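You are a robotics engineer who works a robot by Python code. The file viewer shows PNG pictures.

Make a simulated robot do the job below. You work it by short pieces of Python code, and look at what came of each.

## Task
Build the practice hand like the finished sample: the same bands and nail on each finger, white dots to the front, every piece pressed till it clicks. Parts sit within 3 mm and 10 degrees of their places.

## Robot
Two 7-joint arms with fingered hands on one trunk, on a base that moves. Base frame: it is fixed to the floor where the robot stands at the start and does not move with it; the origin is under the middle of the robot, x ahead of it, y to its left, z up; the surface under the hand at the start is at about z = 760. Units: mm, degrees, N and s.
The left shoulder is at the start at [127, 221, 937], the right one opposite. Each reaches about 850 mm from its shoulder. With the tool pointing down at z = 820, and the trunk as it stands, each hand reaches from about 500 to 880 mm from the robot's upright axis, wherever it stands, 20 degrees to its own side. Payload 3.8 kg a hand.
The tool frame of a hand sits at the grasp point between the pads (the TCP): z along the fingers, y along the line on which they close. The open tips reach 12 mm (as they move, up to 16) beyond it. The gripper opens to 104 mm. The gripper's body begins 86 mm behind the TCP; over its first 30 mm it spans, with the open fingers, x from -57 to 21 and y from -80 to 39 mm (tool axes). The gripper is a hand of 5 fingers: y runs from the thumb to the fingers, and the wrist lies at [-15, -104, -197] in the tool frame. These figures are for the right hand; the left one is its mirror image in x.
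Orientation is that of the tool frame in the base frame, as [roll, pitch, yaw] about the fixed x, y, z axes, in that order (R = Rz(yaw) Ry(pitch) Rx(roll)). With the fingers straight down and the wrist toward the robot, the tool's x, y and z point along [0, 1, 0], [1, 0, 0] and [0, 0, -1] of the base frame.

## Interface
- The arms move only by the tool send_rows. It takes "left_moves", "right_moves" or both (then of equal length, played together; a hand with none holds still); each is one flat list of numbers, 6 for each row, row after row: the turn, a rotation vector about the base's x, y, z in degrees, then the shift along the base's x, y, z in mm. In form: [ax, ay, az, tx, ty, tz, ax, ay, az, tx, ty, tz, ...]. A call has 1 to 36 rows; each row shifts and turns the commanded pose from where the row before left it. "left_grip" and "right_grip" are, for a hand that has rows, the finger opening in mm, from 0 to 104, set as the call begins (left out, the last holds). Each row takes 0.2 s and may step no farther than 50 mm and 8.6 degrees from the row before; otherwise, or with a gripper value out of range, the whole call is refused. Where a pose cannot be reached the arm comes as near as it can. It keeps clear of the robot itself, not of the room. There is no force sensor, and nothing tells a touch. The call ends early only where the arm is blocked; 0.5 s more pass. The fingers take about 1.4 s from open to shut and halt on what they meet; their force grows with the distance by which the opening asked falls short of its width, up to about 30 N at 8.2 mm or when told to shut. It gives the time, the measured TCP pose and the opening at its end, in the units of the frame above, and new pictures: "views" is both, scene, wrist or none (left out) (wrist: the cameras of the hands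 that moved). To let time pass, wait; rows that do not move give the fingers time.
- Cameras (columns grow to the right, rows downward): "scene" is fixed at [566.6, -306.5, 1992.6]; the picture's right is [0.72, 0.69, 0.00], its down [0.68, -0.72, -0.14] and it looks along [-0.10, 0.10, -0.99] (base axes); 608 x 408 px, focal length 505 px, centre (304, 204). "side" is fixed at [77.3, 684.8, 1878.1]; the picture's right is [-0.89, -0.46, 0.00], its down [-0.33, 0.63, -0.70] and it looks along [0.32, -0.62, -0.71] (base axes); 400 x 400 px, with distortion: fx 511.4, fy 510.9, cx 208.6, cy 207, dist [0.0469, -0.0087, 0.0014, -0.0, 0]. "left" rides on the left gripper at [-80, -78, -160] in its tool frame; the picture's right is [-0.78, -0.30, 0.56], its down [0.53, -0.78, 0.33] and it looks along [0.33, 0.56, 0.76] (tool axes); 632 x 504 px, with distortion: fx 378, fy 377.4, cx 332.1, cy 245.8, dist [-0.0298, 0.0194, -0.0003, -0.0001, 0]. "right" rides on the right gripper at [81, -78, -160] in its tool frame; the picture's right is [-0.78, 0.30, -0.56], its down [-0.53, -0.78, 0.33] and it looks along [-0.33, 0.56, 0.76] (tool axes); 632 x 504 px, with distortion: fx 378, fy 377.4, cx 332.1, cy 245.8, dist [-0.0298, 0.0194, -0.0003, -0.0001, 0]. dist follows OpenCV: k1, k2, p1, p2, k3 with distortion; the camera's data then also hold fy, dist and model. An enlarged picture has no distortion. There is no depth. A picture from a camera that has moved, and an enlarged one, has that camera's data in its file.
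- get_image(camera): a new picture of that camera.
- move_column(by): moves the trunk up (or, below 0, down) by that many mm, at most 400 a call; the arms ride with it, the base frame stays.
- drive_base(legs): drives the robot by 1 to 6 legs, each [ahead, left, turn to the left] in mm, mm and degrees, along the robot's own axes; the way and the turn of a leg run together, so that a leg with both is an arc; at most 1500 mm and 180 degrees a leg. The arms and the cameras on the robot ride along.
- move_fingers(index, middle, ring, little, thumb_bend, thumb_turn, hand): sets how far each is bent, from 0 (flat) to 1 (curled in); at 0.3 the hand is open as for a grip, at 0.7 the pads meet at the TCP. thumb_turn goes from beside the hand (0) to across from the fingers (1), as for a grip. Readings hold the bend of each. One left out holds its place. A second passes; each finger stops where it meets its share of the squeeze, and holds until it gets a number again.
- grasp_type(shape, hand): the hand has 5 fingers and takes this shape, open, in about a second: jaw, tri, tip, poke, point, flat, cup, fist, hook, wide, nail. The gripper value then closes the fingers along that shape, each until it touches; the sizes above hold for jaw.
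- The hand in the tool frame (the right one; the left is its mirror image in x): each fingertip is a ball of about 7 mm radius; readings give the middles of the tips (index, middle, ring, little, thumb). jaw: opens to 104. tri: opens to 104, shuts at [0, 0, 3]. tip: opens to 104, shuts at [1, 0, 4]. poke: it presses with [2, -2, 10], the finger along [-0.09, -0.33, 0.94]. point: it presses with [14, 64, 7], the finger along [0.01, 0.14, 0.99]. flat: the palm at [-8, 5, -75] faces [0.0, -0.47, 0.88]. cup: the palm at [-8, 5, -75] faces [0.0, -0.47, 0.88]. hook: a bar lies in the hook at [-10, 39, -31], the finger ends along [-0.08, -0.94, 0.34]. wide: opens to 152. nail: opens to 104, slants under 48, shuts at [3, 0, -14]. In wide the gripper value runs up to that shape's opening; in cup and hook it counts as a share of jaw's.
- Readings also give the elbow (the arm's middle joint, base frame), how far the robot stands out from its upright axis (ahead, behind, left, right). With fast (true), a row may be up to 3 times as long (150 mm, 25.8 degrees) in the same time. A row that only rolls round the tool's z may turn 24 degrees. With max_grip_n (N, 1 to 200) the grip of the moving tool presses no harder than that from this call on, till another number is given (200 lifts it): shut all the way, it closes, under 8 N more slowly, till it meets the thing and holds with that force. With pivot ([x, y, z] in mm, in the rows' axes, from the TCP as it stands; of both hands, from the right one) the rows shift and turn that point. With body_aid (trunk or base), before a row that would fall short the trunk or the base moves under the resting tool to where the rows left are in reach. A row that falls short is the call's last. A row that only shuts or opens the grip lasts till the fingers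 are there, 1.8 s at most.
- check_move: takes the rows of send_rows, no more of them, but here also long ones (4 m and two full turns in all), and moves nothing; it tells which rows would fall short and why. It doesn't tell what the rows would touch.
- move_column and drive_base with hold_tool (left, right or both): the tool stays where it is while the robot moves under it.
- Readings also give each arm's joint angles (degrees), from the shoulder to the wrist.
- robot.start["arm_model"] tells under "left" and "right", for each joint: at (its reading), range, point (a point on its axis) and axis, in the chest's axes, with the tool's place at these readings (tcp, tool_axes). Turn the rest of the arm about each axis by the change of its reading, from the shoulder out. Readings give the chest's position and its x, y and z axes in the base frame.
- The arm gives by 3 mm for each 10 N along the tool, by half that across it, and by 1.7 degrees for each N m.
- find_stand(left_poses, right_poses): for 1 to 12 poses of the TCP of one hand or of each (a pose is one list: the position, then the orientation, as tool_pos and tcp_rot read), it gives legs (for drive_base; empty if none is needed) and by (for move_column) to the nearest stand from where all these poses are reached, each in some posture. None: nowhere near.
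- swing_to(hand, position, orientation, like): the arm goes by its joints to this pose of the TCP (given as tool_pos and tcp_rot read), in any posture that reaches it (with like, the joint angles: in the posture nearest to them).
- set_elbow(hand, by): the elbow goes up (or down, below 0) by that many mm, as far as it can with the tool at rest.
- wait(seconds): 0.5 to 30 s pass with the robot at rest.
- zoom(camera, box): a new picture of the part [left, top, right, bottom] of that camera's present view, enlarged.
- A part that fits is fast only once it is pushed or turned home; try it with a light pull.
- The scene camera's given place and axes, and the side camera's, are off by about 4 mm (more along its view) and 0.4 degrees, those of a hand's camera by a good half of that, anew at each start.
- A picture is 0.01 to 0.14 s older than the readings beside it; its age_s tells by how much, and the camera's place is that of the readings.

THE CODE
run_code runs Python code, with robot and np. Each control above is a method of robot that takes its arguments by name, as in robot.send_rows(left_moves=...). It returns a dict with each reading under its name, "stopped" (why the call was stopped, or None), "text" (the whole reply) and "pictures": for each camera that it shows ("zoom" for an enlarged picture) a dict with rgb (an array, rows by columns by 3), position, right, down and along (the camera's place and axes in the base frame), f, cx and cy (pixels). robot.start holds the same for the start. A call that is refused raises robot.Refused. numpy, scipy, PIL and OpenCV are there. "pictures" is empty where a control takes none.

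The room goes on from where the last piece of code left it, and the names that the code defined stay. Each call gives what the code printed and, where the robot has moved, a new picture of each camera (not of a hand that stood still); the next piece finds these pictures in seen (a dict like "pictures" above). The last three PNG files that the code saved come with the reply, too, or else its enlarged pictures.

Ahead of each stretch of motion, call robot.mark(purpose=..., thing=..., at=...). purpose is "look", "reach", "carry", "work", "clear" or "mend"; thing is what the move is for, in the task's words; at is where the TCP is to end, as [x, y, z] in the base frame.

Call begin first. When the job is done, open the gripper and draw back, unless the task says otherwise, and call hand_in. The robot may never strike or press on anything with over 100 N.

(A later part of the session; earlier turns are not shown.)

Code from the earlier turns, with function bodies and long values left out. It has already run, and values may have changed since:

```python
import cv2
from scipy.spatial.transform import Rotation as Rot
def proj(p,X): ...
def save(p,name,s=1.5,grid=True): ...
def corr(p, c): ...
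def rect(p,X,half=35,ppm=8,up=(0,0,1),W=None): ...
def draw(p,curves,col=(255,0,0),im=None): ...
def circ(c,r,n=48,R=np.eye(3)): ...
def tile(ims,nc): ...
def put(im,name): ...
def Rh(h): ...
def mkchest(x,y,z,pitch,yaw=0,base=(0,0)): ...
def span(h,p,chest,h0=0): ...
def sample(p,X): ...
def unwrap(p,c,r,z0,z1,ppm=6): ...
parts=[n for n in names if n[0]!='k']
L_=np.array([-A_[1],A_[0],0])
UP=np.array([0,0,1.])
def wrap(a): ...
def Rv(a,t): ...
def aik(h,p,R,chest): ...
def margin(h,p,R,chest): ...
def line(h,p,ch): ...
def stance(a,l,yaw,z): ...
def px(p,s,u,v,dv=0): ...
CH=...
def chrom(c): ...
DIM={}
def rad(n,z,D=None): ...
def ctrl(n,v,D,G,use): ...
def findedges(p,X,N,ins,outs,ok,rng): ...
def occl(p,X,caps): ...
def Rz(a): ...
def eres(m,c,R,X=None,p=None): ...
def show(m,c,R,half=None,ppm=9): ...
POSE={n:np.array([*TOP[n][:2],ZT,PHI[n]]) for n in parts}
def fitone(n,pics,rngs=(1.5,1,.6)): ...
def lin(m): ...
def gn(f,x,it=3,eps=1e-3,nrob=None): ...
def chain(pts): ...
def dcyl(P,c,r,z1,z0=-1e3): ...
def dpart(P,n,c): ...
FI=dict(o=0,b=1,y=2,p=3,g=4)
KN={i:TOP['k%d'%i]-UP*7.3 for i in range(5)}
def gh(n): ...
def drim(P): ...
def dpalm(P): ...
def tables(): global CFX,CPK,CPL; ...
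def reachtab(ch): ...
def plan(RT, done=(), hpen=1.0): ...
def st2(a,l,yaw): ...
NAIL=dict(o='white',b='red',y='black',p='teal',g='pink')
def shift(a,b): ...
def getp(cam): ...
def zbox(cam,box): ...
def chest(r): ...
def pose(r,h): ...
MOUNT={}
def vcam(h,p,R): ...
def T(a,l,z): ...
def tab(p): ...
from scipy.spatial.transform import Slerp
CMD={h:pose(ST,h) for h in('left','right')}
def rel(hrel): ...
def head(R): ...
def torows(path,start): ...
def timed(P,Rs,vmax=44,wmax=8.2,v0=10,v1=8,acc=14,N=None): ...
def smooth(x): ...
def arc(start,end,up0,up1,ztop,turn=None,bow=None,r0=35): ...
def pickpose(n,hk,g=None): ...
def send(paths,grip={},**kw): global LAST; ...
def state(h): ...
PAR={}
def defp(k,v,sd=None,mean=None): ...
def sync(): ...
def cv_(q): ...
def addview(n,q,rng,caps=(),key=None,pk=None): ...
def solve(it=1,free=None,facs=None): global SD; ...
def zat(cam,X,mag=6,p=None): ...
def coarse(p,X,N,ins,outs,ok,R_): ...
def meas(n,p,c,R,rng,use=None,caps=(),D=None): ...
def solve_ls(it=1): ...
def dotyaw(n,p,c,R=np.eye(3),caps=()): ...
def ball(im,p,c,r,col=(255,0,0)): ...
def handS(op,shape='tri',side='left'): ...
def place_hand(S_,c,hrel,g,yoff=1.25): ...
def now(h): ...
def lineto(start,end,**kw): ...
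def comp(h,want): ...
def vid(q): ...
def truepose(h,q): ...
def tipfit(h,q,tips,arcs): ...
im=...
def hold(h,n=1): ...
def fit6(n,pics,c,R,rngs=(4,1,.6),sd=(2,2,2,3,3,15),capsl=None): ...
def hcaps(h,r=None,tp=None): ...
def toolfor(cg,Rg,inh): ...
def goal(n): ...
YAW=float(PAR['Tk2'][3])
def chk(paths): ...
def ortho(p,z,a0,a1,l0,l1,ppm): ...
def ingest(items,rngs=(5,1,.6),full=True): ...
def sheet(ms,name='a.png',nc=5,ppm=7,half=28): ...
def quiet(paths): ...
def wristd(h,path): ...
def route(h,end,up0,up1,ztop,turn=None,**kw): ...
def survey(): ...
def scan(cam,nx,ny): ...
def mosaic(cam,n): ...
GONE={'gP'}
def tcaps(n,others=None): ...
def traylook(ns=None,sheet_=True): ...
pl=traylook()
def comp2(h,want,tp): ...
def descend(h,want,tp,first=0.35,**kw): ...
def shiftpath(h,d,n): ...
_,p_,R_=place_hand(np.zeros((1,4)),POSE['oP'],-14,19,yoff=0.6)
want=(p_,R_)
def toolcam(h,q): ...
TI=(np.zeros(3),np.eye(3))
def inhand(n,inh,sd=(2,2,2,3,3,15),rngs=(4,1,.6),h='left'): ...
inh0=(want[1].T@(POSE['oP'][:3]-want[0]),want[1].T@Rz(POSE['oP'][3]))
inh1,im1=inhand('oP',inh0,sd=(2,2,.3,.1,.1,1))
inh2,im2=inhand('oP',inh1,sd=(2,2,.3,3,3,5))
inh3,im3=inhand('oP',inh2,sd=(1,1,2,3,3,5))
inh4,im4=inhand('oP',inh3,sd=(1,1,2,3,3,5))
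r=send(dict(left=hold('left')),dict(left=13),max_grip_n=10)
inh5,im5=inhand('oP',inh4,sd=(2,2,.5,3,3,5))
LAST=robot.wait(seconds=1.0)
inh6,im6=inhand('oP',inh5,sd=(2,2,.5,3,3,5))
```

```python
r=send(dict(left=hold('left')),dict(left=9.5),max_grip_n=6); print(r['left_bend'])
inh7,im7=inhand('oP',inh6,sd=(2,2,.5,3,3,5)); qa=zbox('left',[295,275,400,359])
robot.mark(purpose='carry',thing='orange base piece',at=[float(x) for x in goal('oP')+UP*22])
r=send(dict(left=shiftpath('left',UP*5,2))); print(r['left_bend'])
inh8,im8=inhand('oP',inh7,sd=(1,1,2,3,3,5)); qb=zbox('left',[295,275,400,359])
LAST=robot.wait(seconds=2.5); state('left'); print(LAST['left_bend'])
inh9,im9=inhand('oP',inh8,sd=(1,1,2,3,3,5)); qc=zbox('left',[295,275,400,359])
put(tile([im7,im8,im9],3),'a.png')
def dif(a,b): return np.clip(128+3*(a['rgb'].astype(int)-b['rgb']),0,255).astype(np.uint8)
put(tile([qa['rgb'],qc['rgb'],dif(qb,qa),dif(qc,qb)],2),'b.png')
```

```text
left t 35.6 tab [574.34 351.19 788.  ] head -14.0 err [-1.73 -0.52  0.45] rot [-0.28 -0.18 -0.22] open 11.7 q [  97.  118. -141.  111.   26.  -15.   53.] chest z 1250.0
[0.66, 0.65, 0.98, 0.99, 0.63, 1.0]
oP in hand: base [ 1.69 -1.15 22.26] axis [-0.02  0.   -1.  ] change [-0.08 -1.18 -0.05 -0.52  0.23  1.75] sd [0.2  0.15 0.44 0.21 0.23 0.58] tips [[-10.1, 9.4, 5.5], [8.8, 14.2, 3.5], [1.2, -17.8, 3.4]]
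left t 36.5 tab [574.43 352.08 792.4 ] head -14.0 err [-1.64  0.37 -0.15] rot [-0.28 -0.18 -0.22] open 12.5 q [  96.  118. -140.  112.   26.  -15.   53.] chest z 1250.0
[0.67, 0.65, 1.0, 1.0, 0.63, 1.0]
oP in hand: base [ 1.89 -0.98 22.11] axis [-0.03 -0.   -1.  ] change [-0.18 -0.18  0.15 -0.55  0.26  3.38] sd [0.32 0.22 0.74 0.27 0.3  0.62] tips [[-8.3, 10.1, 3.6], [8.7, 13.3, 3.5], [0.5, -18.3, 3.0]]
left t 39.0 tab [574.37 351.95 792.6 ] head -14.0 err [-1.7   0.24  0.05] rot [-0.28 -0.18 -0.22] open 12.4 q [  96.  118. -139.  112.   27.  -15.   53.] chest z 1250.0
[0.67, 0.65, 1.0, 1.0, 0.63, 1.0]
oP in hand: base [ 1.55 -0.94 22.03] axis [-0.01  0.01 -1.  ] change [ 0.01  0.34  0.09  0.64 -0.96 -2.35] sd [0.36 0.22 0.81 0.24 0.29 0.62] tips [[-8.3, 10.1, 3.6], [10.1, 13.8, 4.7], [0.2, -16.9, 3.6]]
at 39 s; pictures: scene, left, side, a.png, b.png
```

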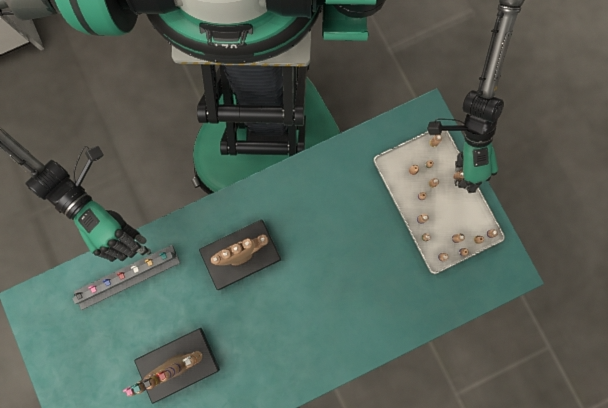

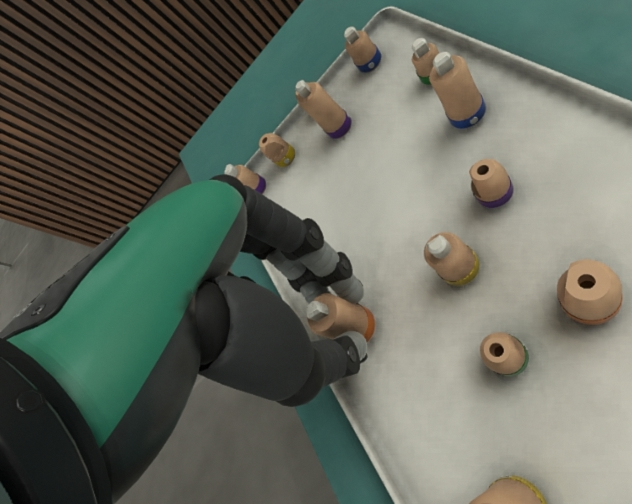

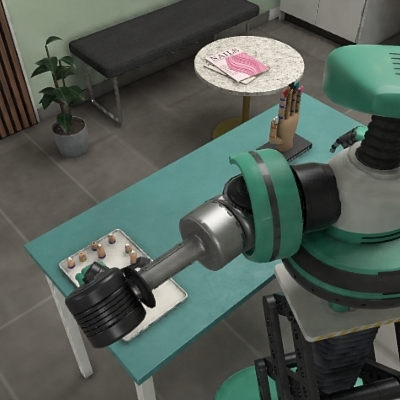

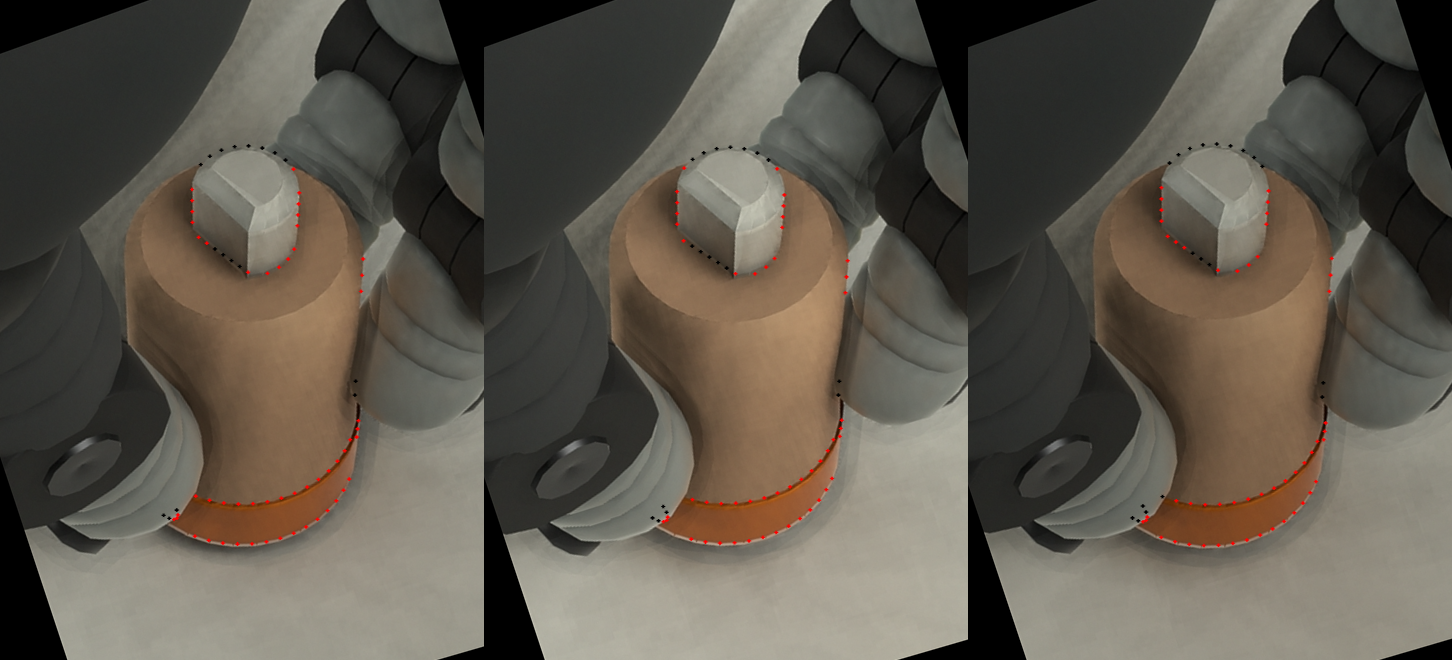

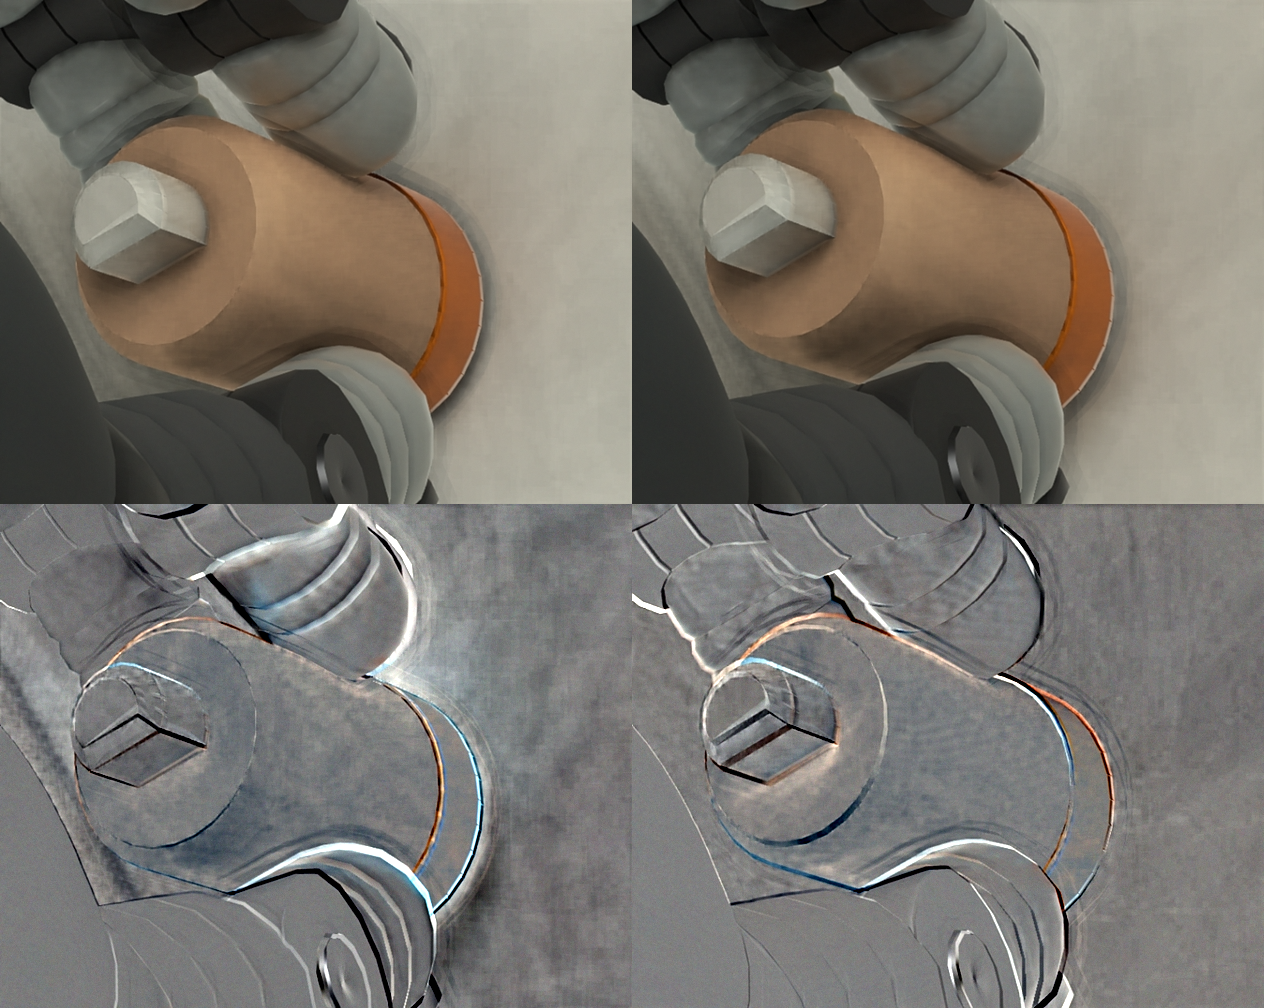

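```python
PLACED={}
def dpalm(P):
    d=[min(dcyl(P,KN[i],11.3,KN[i][2]).min(),dcyl(P,KN[i],4.5,KN[i][2]+8).min()) for i in range(5)]
    for f in np.linspace(0,1,6): d.append(dcyl(P,KN[1]*f+KN[4]*(1-f),15,900).min())
    return min(d)
def envclear(P,skip=()):
    d=dict(rim=drim(P) if P[:,2].min()<800 else 99,palm=dpalm(P))
    for k in parts:
        if k in skip: continue
        if k in PLACED: d[k]=dpart(P,k,goal(k))
        elif k not in GONE: d[k]=dpart(P,k,POSE[k])
    for f in NAIL:
        if NAIL[f] in PLACED and NAIL[f] not in skip: d[NAIL[f]]=dcyl(P,goal(f+'T'),9.5,goal(f+'T')[2]+DIM[f+'T']['L']+12).min()
    k=min(d,key=d.get); return d[k],k
def pathclear(path,op,n=None,inh=None,h='left',shape='tri',skip=(),show_=True):
    S_=handS(op,shape,h); out=[];o2=[]; pp=[CMD[h]]+list(path)
    for a,b in zip(pp[:-1],pp[1:]):
        for t in(.33,.67,1):
            p=a[0]+(b[0]-a[0])*t; R=b[1] if t>.5 else a[1]
            out.append(envclear(np.c_[S_[:,:3]@R.T+p,S_[:,3]],skip+(n,)))
            if inh is not None:
                X=np.array([[*(inh[0]+inh[1]@[9*np.cos(u),9*np.sin(u),z]),1.5] for u in np.arange(0,6.28,.8) for z in(1.5,10,20)]+[[*(inh[0]+inh[1]@[0,0,1.5]),1.5]])
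                o2.append(envclear(np.c_[X[:,:3]@R.T+p,X[:,3]],skip+(n,)))
    i=int(np.argmin([o[0] for o in out])); print('hand clearance %.1f to %s at row %d of %d'%(*out[i],i//3,len(path)),end='; ')
    if o2: j=int(np.argmin([o[0] for o in o2])); print('piece %.1f to %s at row %d'%(*o2[j],j//3),end='')
    print(); return min(o[0] for o in out+o2)
def level(inh):
    yaw=np.arctan2(inh[1][1,0],inh[1][0,0]); c,s=np.cos(yaw),np.sin(yaw); return inh[0],np.array([[c,s,0],[s,-c,0],[0,0,-1.]])
INH=level(inh9); print(INH[1],inh9[1])
OFF=T(-1.4,1.1,0)   # true minus commanded
hv=toolfor(goal('oP')+UP*14,Rz(YAW),INH); hv=(hv[0]-OFF,hv[1]); turn=head(hv[1])-head(CMD['left'][1]); print(tab(hv[0]),head(hv[1]))
path=route('left',hv,45,12,hv[0][2]+15,turn=turn,v0=6,vmax=40,acc=9)
assert pathclear(path,17,'oP',INH)>3
r=send(dict(left=path))
inh,im=inhand('oP',inh9,sd=(1,1,2,3,3,5)); put(im,'a.png')
put(zat('right',goal('oP')+UP*20,mag=4.5)['rgb'],'b.png')
```

```text
[[-0.13 -0.99  0.  ]
 [-0.99  0.13  0.  ]
 [ 0.    0.   -1.  ]] [[-0.13 -0.99 -0.01]
 [-0.99  0.12  0.01]
 [-0.01  0.01 -1.  ]]
[ 516.17 -142.67  893.84] -7.332667683558924
route bow 60 rows 19 wrist 299.0 391.0
hand clearance 1.8 to palm at row 18 of 19; piece 4.0 to palm at row 17
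Traceback (most recent call last):
  File "code51", line 34, in <module>
    assert pathclear(path,17,'oP',INH)>3
           ^^^^^^^^^^^^^^^^^^^^^^^^^^^^^
AssertionError
at 39 s; pictures: scene, side
```

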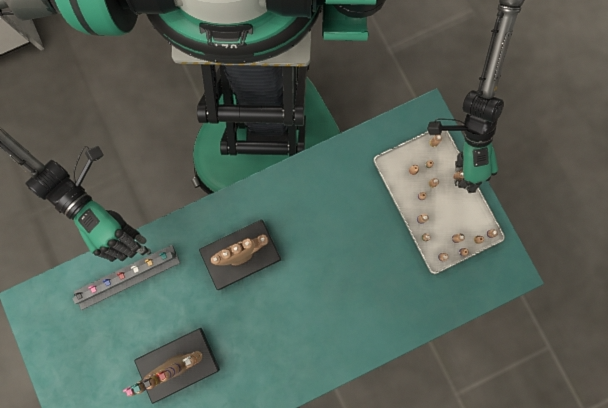

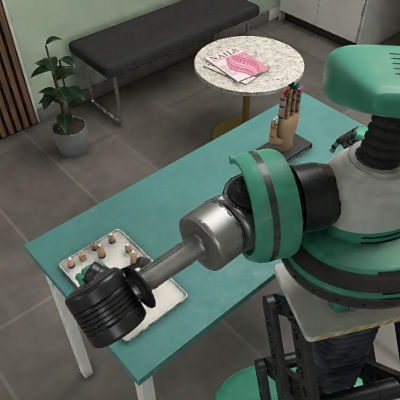

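```python
q=zbox('scene',[232,222,282,256]); p=cv_(q); im=q['rgb'].copy()
for dz,col in((0,(255,0,0)),(14,(255,255,0))):
    pt,Rt=toolfor(goal('oP')+UP*dz,Rz(YAW),INH)
    for t_,r_ in(((-8.8,10,4),7),((9.3,13.6,4),7),((0.4,-17.6,3),7),((-8.8,18,-9),9)): im=ball(im,p,Rt@np.array(t_)+pt,r_,col)
im=draw(p,[circ([*KN[1][:2],890],15)],(0,0,255),im)
save({'rgb':im},'a.png',2)
```

```text
at 39 s; pictures: a.png
```

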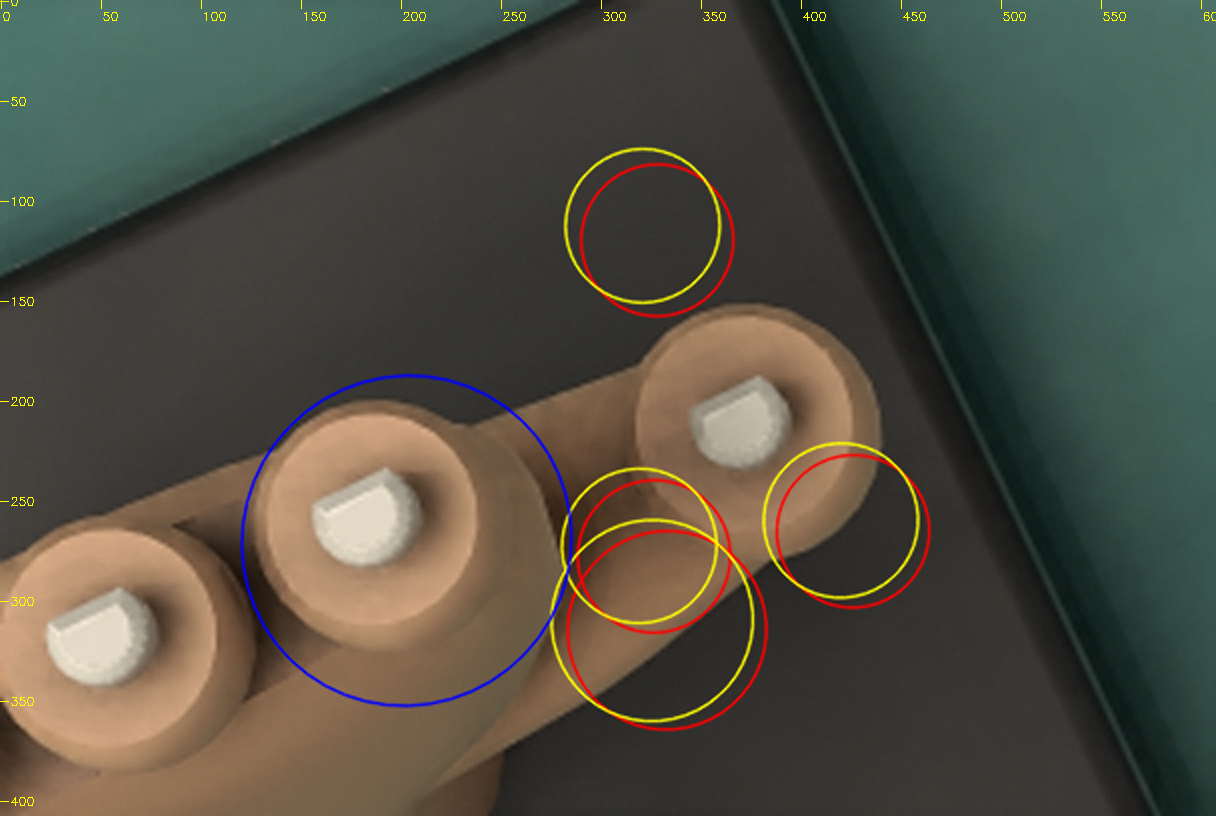

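```python
hv=(hv[0]+2*L_,hv[1])
path=route('left',hv,45,10,hv[0][2]+12,turn=turn,v0=6,vmax=40,acc=9)
pathclear(path,17,'oP',INH)
r=send(dict(left=path))
inh,im=inhand('oP',inh9,sd=(1,1,2,3,3,5)); put(im,'a.png')
put(zat('right',goal('oP')+UP*20,mag=4.5)['rgb'],'b.png')
```

```text
route bow 60 rows 19 wrist 300.0 391.0
hand clearance 3.2 to palm at row 18 of 19; piece 6.0 to palm at row 18
left t 43.8 tab [ 513.59 -140.42  894.3 ] head -7.3 err [-2.58  0.25  0.46] rot [-0.09  0.11  0.03] open 11.9 q [  86.   28. -111.  115.   39.  -87.  118.] chest z 1249.4
oP in hand: base [ 1.72 -0.46 22.48] axis [-0.01  0.02 -1.  ] change [-0.5  -0.11 -0.45 -0.03 -0.2   0.56] sd [0.31 0.21 0.73 0.28 0.32 0.64] tips [[-10.1, 10.5, 4.0], [10.1, 13.8, 4.7], [0.2, -16.9, 3.6]]
at 44 s; pictures: scene, left, side, a.png, b.png
```

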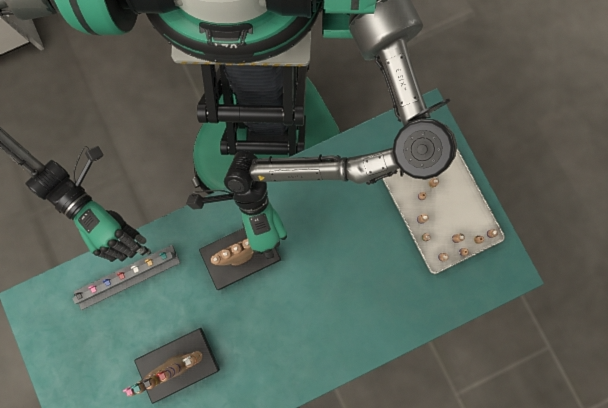

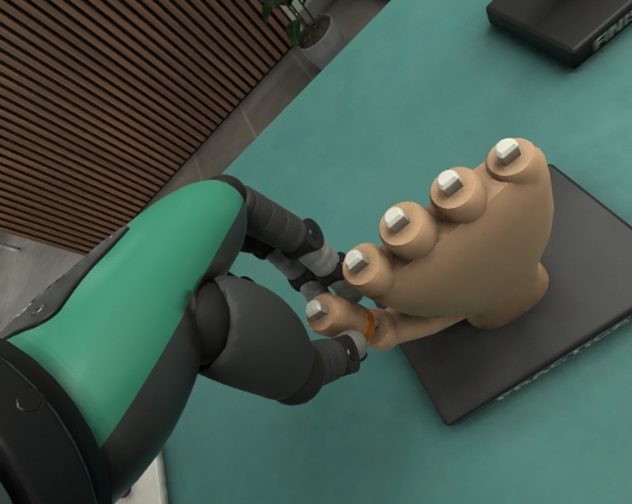

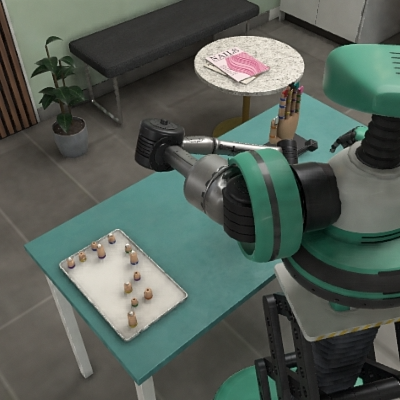

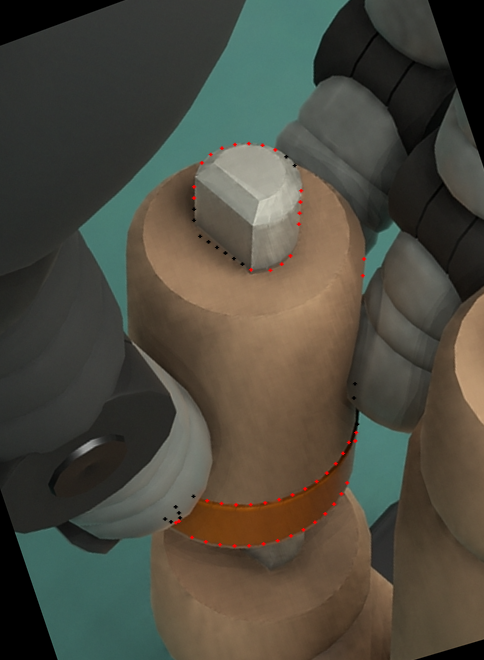

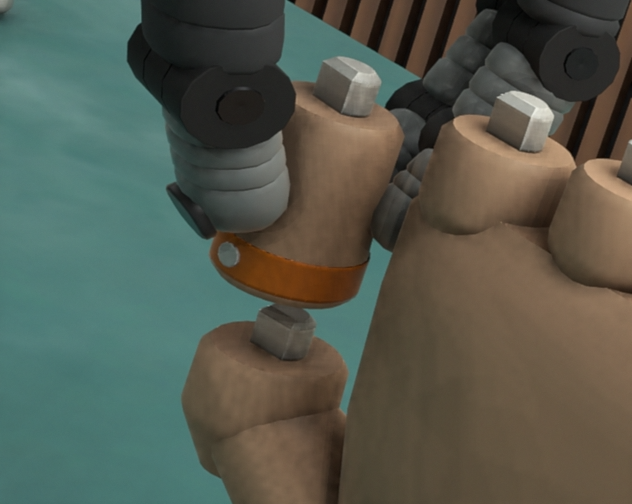

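```python
def bcaps(skip=()):
    """occluders on the practice hand"""
    o=[]
    for k in PLACED:
        if k in parts and k not in skip:
            for z in np.arange(3,DIM[k]['L']-4,4): o.append((POSE[k][:3]+UP*z,DIM[k]['r0']+.5))
    for i in range(5):
        if 'k%d'%i not in skip: o+=[(KN[i]-UP*z,11.5) for z in(10,16,24,32,40)]
    return o
def heldcaps(n,c,R): return [(c+R@UP*z,DIM[n]['r0']+.8) for z in np.arange(5,DIM[n]['L']-3,4)]+[(c+R@(UP*2+6*np.array([np.cos(u),np.sin(u),0])),DIM[n]['r0']-5) for u in np.arange(0,6.28,.6)]
def refs():
    """the top piece or peg of each finger"""
    o=[]
    for f,i in FI.items():
        st=[f+k for k in 'PMT' if f+k in PLACED]; o.append(st[-1] if st else 'k%d'%i)
    return o
def handlook(n=None,inh=None,h='left',more=()):
    global PL_,PR_
    PL_=getp('left'); PR_=getp('right'); tp=now(h); hc=hcaps('left',tp=now('left'))+hcaps('right',tp=now('right')); it=[]
    if n in parts: c,R=tp[0]+tp[1]@inh[0],tp[1]@inh[1]; hc2=hc+heldcaps(n,c,R)
    else: hc2=hc
    for cam,p in(('left',PL_),('right',PR_)):
        for k in refs()+list(more): it.append((k,zat(cam,POSE[k][:3]+UP*(DIM[k]['L']*.5+3),p=p,mag=5.5),hc2+bcaps((k,'k%d'%FI[k[0]]) if k[0]!='k' else (k,))))
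    ms=ingest(it,rngs=(4,1,.6)); ims=[show(m,POSE[m['n']][:3],Rz(POSE[m['n']][3]),26,5) for m in ms]
    if n in parts:
        tp=truepose(h,PL_); c,R=tp[0]+tp[1]@inh[0],tp[1]@inh[1]
        qs=[zat(cam,c+UP*(DIM[n]['L']*.5),p=p,mag=5) for cam,p in(('left',PL_),('right',PR_))]
        c,R,x,s,m2=fit6(n,[cv_(q) for q in qs if q is not None],c,R,(3,1,.6),(2,2,2,3,3,8),hcaps('left',tp=tp)+bcaps())
        g=goal(n); w=np.degrees(Rot.from_matrix(R@Rz(YAW).T).as_rotvec())
        print(n,'off goal (a,l,z)',tab(c-g),'turn about a,l,z',tab(w),'sd',s,'vs in-hand',x)
        top=tile([show(m,c,R,34,9) for m in m2],2); put(top,'b.png'); put(tile(ims,5),'a.png')
        return c,R,tp
    put(tile(ims,5),'a.png')
c,R,tp=handlook('oP',inh)
print(PAR['left'],PAR['right'],'true-cmd',tab(tp[0]-CMD['left'][0])); print([tab(KN[i]) for i in range(5)])
```

```text
Vright[ 108.8 -422.2 1029.9] [ 0.13 -0.12  0.43  0.02  0.04  0.02]
Vleft[ 324.4 -347.3 1056.1] [ 0.23  0.83  1.4  -0.04 -0.   -0.05]
oP off goal (a,l,z) [-0.64  2.59 14.26] turn about a,l,z [ 0.55  1.26 -7.08] sd [0.06 0.04 0.05 0.11 0.15 0.41] vs in-hand [-0.2  -0.21 -0.71  0.08 -0.22 -7.66]
[ 1.    0.39  0.23  0.05 -0.21  0.03] [ 1.91  1.92 -1.47 -0.25 -0.09 -0.02] true-cmd [-2.73  1.2   1.37]
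[array([ 513.99, -140.13,  857.76]), array([ 513.89, -170.63,  917.68]), array([ 513.86, -195.61,  922.69]), array([ 513.78, -220.57,  918.69]), array([ 513.72, -245.55,  909.69])]
at 44 s; pictures: b.png, a.png
```

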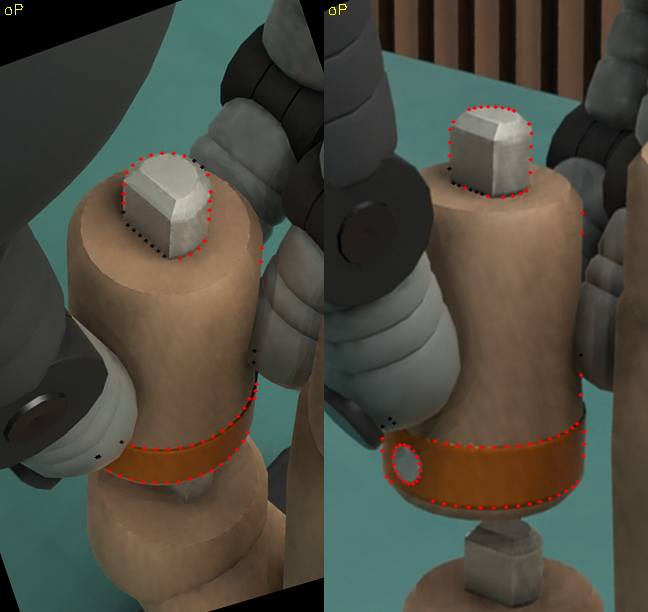

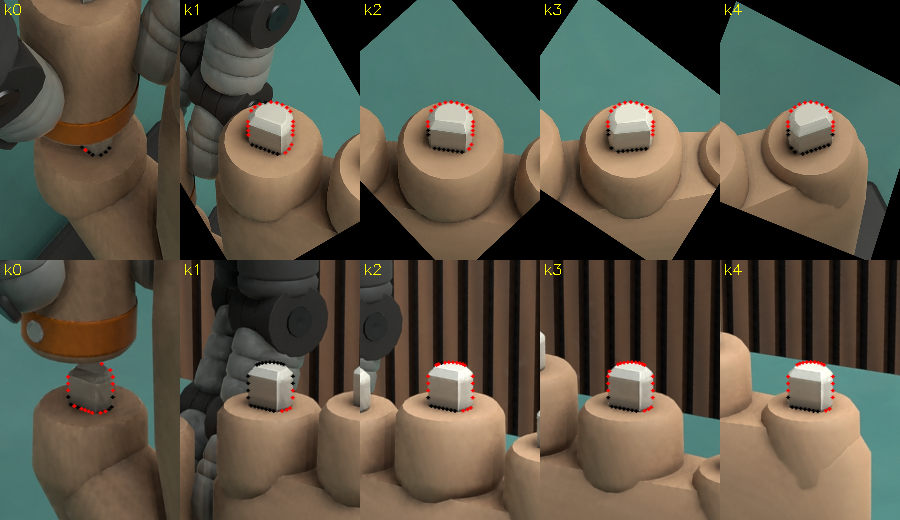

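```python
CH['white']=(0.012,0.02)
def align(h,c,R,cg,Rg,tp):
    """commanded pose that takes the held thing from (c,R) to (cg,Rg)"""
    dR=Rg@R.T; pt=cg+dR@(tp[0]-c); return CMD[h][0]+pt-tp[0],dR@CMD[h][1]
def slide(h,e,n,first=0.6):
    s=CMD[h]; t=np.arange(1,n+1)/n; u=smooth(t/first); sl=Slerp([0,1],Rot.from_matrix([s[1],e[1]]))(u).as_matrix()
    return [(np.r_[s[0][:2]+a*(e[0]-s[0])[:2],s[0][2]+b*(e[0]-s[0])[2]],R) for a,b,R in zip(u,t,sl)]
e=align('left',c,R,goal('oP')+UP*8.7,Rz(YAW),tp)
r=send(dict(left=slide('left',e,3,.7)))
INH=(tp[1].T@(c-tp[0]),tp[1].T@R)
c,R,tp=handlook('oP',INH); print('true-cmd',tab(tp[0]-CMD['left'][0]))
```

```text
left t 44.8 tab [ 514.36 -143.02  889.6 ] head -0.4 err [-2.17  0.02  1.3 ] rot [-0.23 -0.01 -0.14] open 12.0 q [  84.   25. -110.  112.   39.  -92.  124.] chest z 1249.4
Vleft[ 326.  -359.8 1048.6] [-0.12  0.06  0.24 -0.01 -0.01 -0.01]
Vright[ 108.7 -422.  1030. ] [ 0.25 -0.17  0.39  0.01  0.02 -0.  ]
oP off goal (a,l,z) [ 0.06 -0.    9.25] turn about a,l,z [ 1.86  1.44 -0.21] sd [0.06 0.04 0.05 0.12 0.16 0.4 ] vs in-hand [ 0.46 -0.87 -0.13 -1.93 -1.57 -0.02]
true-cmd [-2.32  0.3   1.95]
at 45 s; pictures: scene, left, side, b.png, a.png
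```

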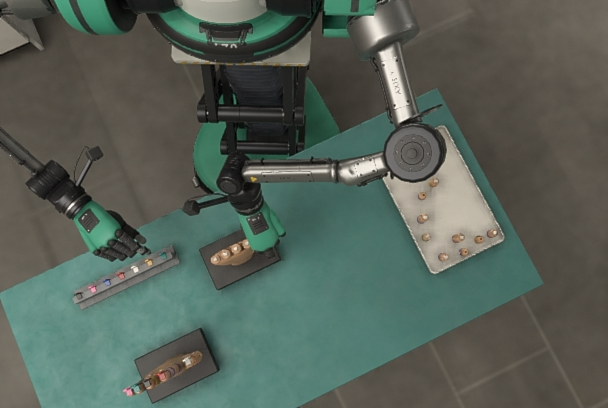

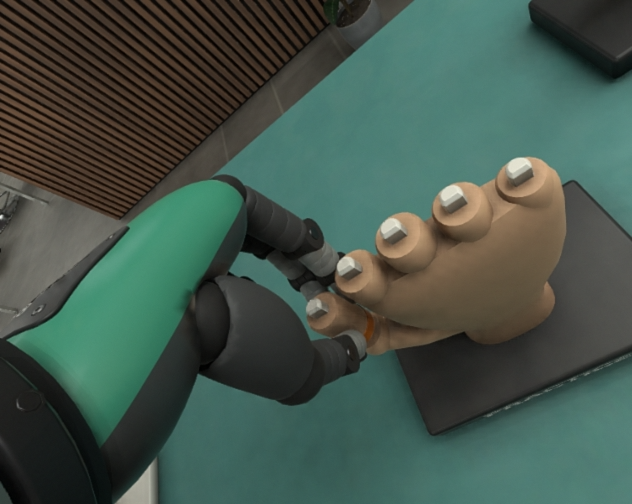

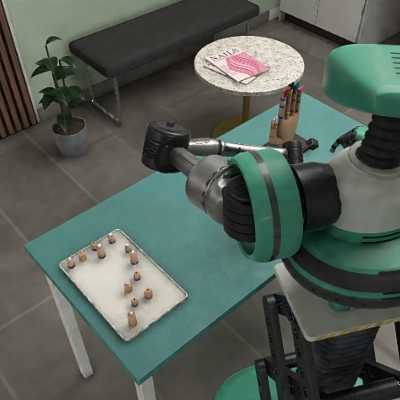

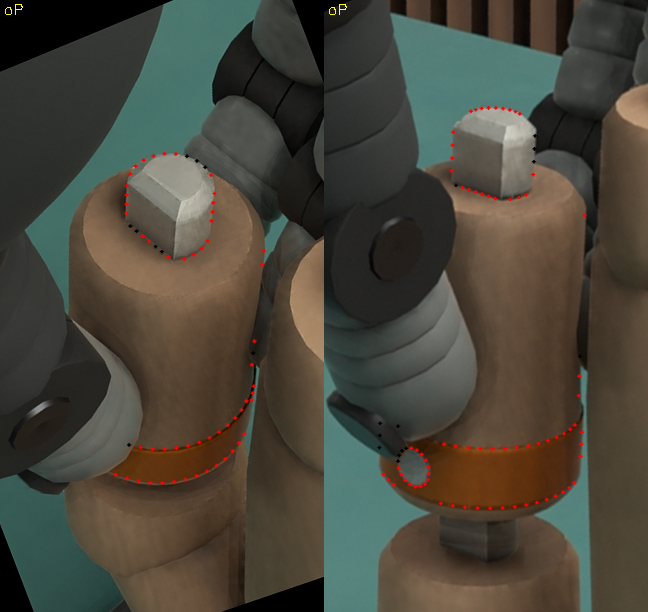

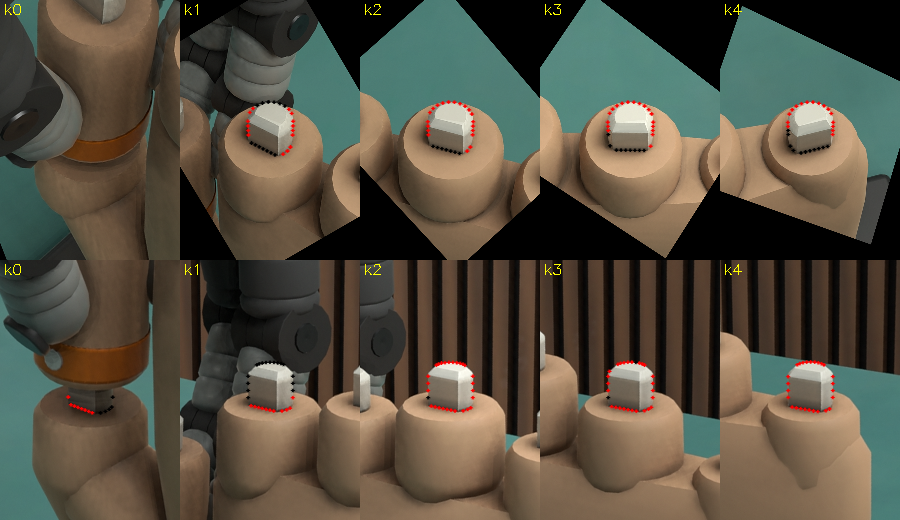

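```python
robot.mark(purpose='work',thing='orange base piece (press onto its peg)',at=[float(x) for x in tp[0]-UP*9.3])
INH=(tp[1].T@(c-tp[0]),tp[1].T@R)
r=send(dict(left=shiftpath('left',-UP*9.3,4)))
c,R,tp=handlook('oP',INH); print('true-cmd',tab(tp[0]-CMD['left'][0]))
def closeup(X,name='c.png',cam='right',half=16,ppm=16):
    q=zat(cam,X); v=rect(cv_(q),X,half,ppm,W=22); 
    if name: put(v['rgb'],name)
    return v
v=closeup(goal('oP')+UP*3)
```

```text
left t 45.8 tab [ 514.35 -143.56  884.2 ] head -0.5 err [-2.18 -0.52  5.2 ] rot [-0.43 -0.3  -0.24] open 13.1 q [  84.   24. -111.  112.   39.  -91.  124.] chest z 1250.1
Vleft[ 324.9 -358.6 1042.4] [ 0.36 -0.79 -0.53  0.01  0.02 -0.03]
Vright[ 108.4 -422.4 1030.4] [-0.51  0.14  0.08 -0.   -0.04 -0.05]
oP off goal (a,l,z) [ 0.   -0.02  6.31] turn about a,l,z [ 5.51  1.27 -0.81] sd [0.08 0.05 0.06 0.12 0.17 0.45] vs in-hand [ 0.06 -1.22  2.37 -3.84 -0.19 -0.47]
true-cmd [-2.6  -0.68  5.92]
at 46 s; pictures: scene, left, side, b.png, a.png, c.png
```

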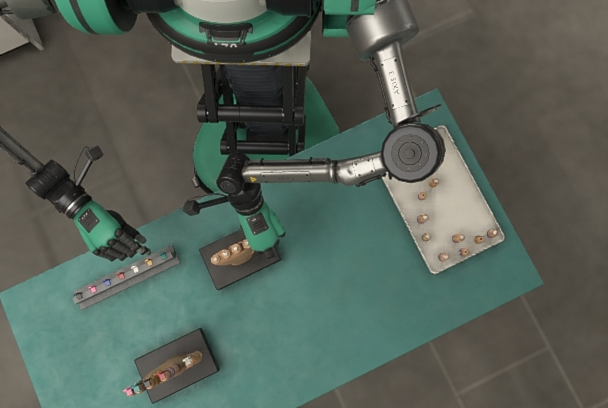

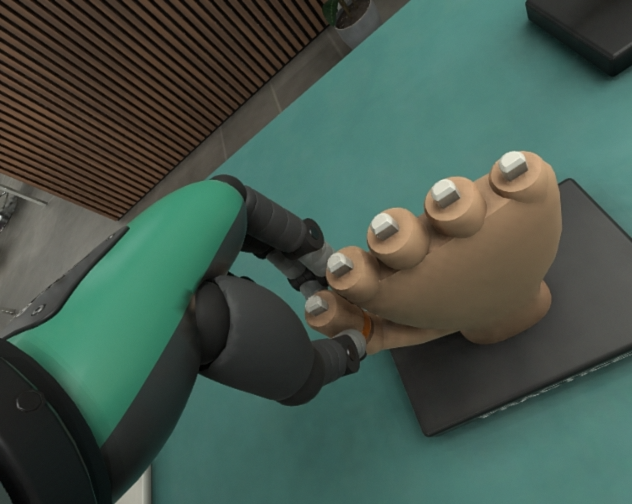

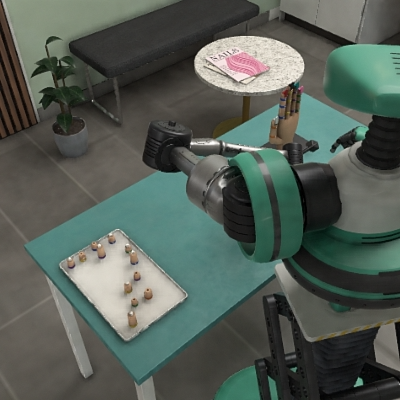

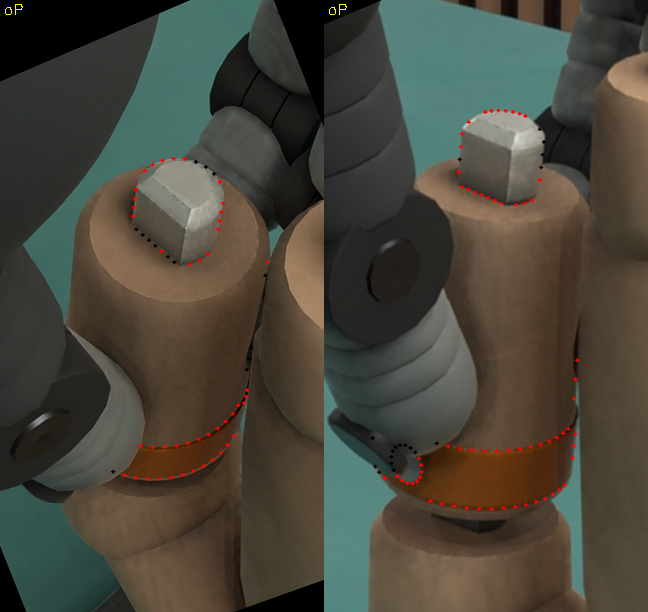

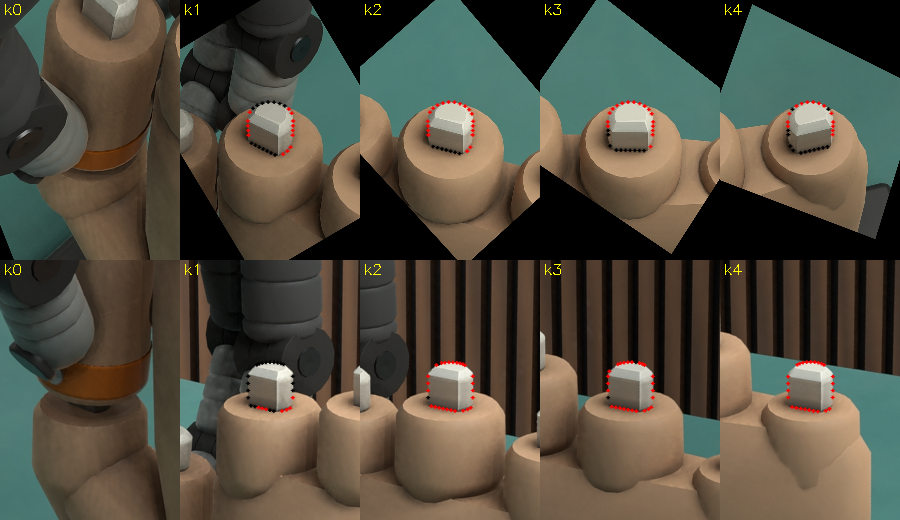

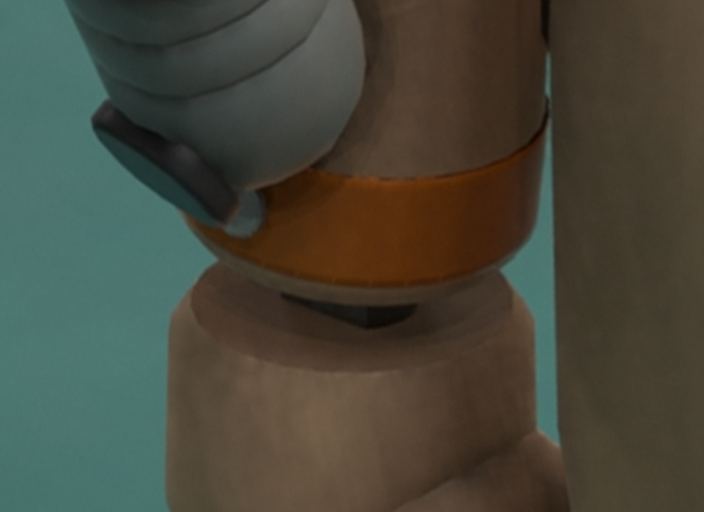

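```python
INH=(tp[1].T@(c-tp[0]),tp[1].T@R)
r=send(dict(left=shiftpath('left',T(-.3,2.3,0),2)))
c,R,tp=handlook('oP',(INH[0]+[0,0,1],INH[1])); print('true-cmd',tab(tp[0]-CMD['left'][0]),r['left_fingertips'])
v=closeup(goal('oP')+UP*3)
```

```text
left t 46.4 tab [ 514.1 -142.9  883.9] head -0.5 err [-2.13 -2.16  4.9 ] rot [-0.53 -0.3  -0.24] open 13.0 q [  84.   25. -111.  112.   39.  -91.  125.] chest z 1250.1
Vright[ 108.2 -422.6 1030.4] [-0.44  0.15  0.18 -0.01 -0.02 -0.05]
Vleft[ 326.7 -358.8 1043.8] [ 0.63  0.94  0.01 -0.03  0.03 -0.04]
oP off goal (a,l,z) [0.02 0.11 5.88] turn about a,l,z [ 1.89  1.87 -8.69] sd [0.07 0.04 0.06 0.12 0.17 1.34] vs in-hand [ 0.09  1.    0.78  3.48 -0.26 -7.93]
true-cmd [-2.08 -1.72  5.87] [[-10.1, 9.8, 4.2], [8.5, 14.1, 4.5], [26.1, -3.4, -66.4], [37.0, -5.5, -69.9], [0.2, -15.5, 2.9]]
at 46 s; pictures: scene, side, b.png, a.png, c.png
```

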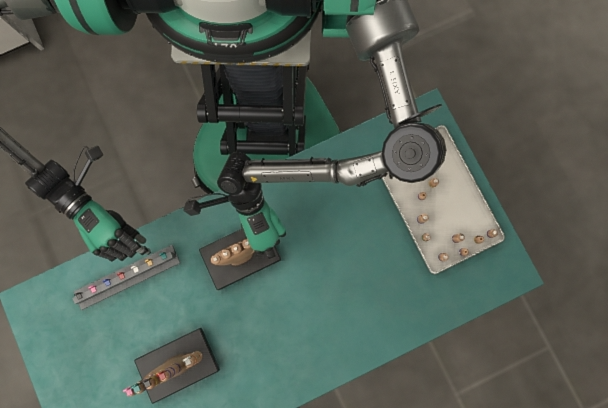

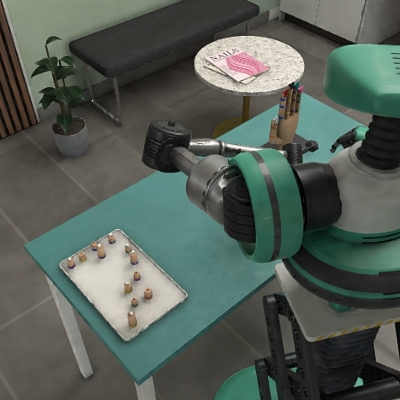

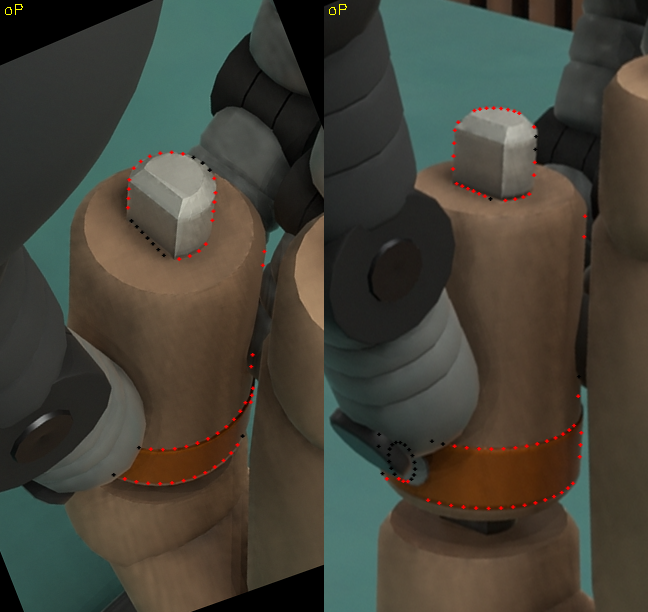

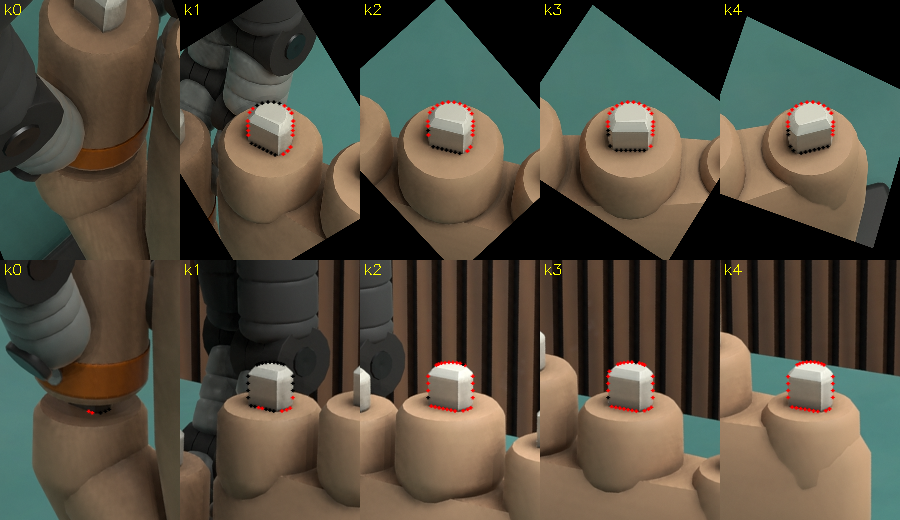

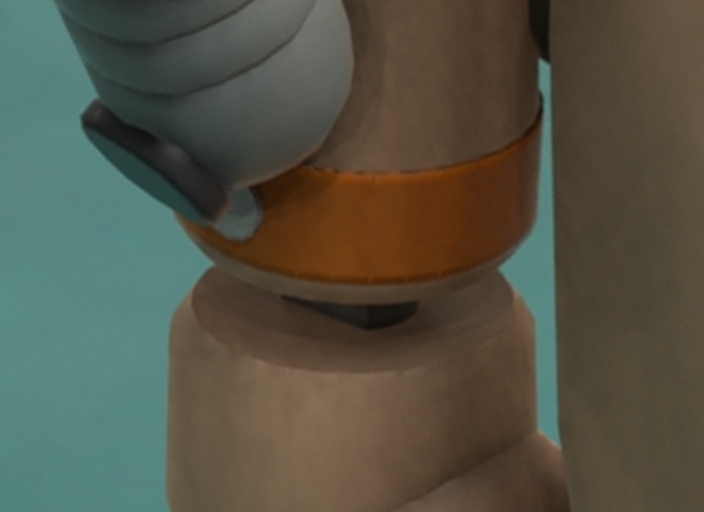

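```python
INH=(tp[1].T@(c-tp[0]),tp[1].T@R@Rz(8))
r=send(dict(left=shiftpath('left',T(-.5,0,-3),3)),dict(left=6),max_grip_n=12)
c,R,tp=handlook('oP',(INH[0]+[0,0,0],INH[1])); print('true-cmd',tab(tp[0]-CMD['left'][0]),r['left_fingertips'])
v=closeup(goal('oP')+UP*3)
```

```text
left t 47.3 tab [ 514.07 -142.81  883.6 ] head -0.1 err [-1.66 -2.07  7.6 ] rot [-0.53 -0.31  0.16] open 11.3 q [  84.   24. -111.  112.   39.  -91.  125.] chest z 1250.1
Vleft[ 325.6 -359.4 1042.4] [-0.05  0.45  0.07 -0.01  0.    0.04]
Vright[ 108.1 -422.5 1030.5] [-0.42  0.14  0.13 -0.   -0.02 -0.04]
oP off goal (a,l,z) [-0.05  0.04  5.49] turn about a,l,z [1.53 1.96 1.82] sd [0.07 0.04 0.06 0.13 0.17 0.43] vs in-hand [-0.13 -0.04  0.27  0.52 -0.42  2.12]
true-cmd [-1.82 -1.85  8.23] [[-8.3, 10.4, 5.0], [8.5, 13.9, 4.1], [25.1, -3.5, -64.3], [37.0, -5.5, -69.9], [-0.1, -15.0, 2.8]]
at 47 s; pictures: scene, side, b.png, a.png, c.png
```

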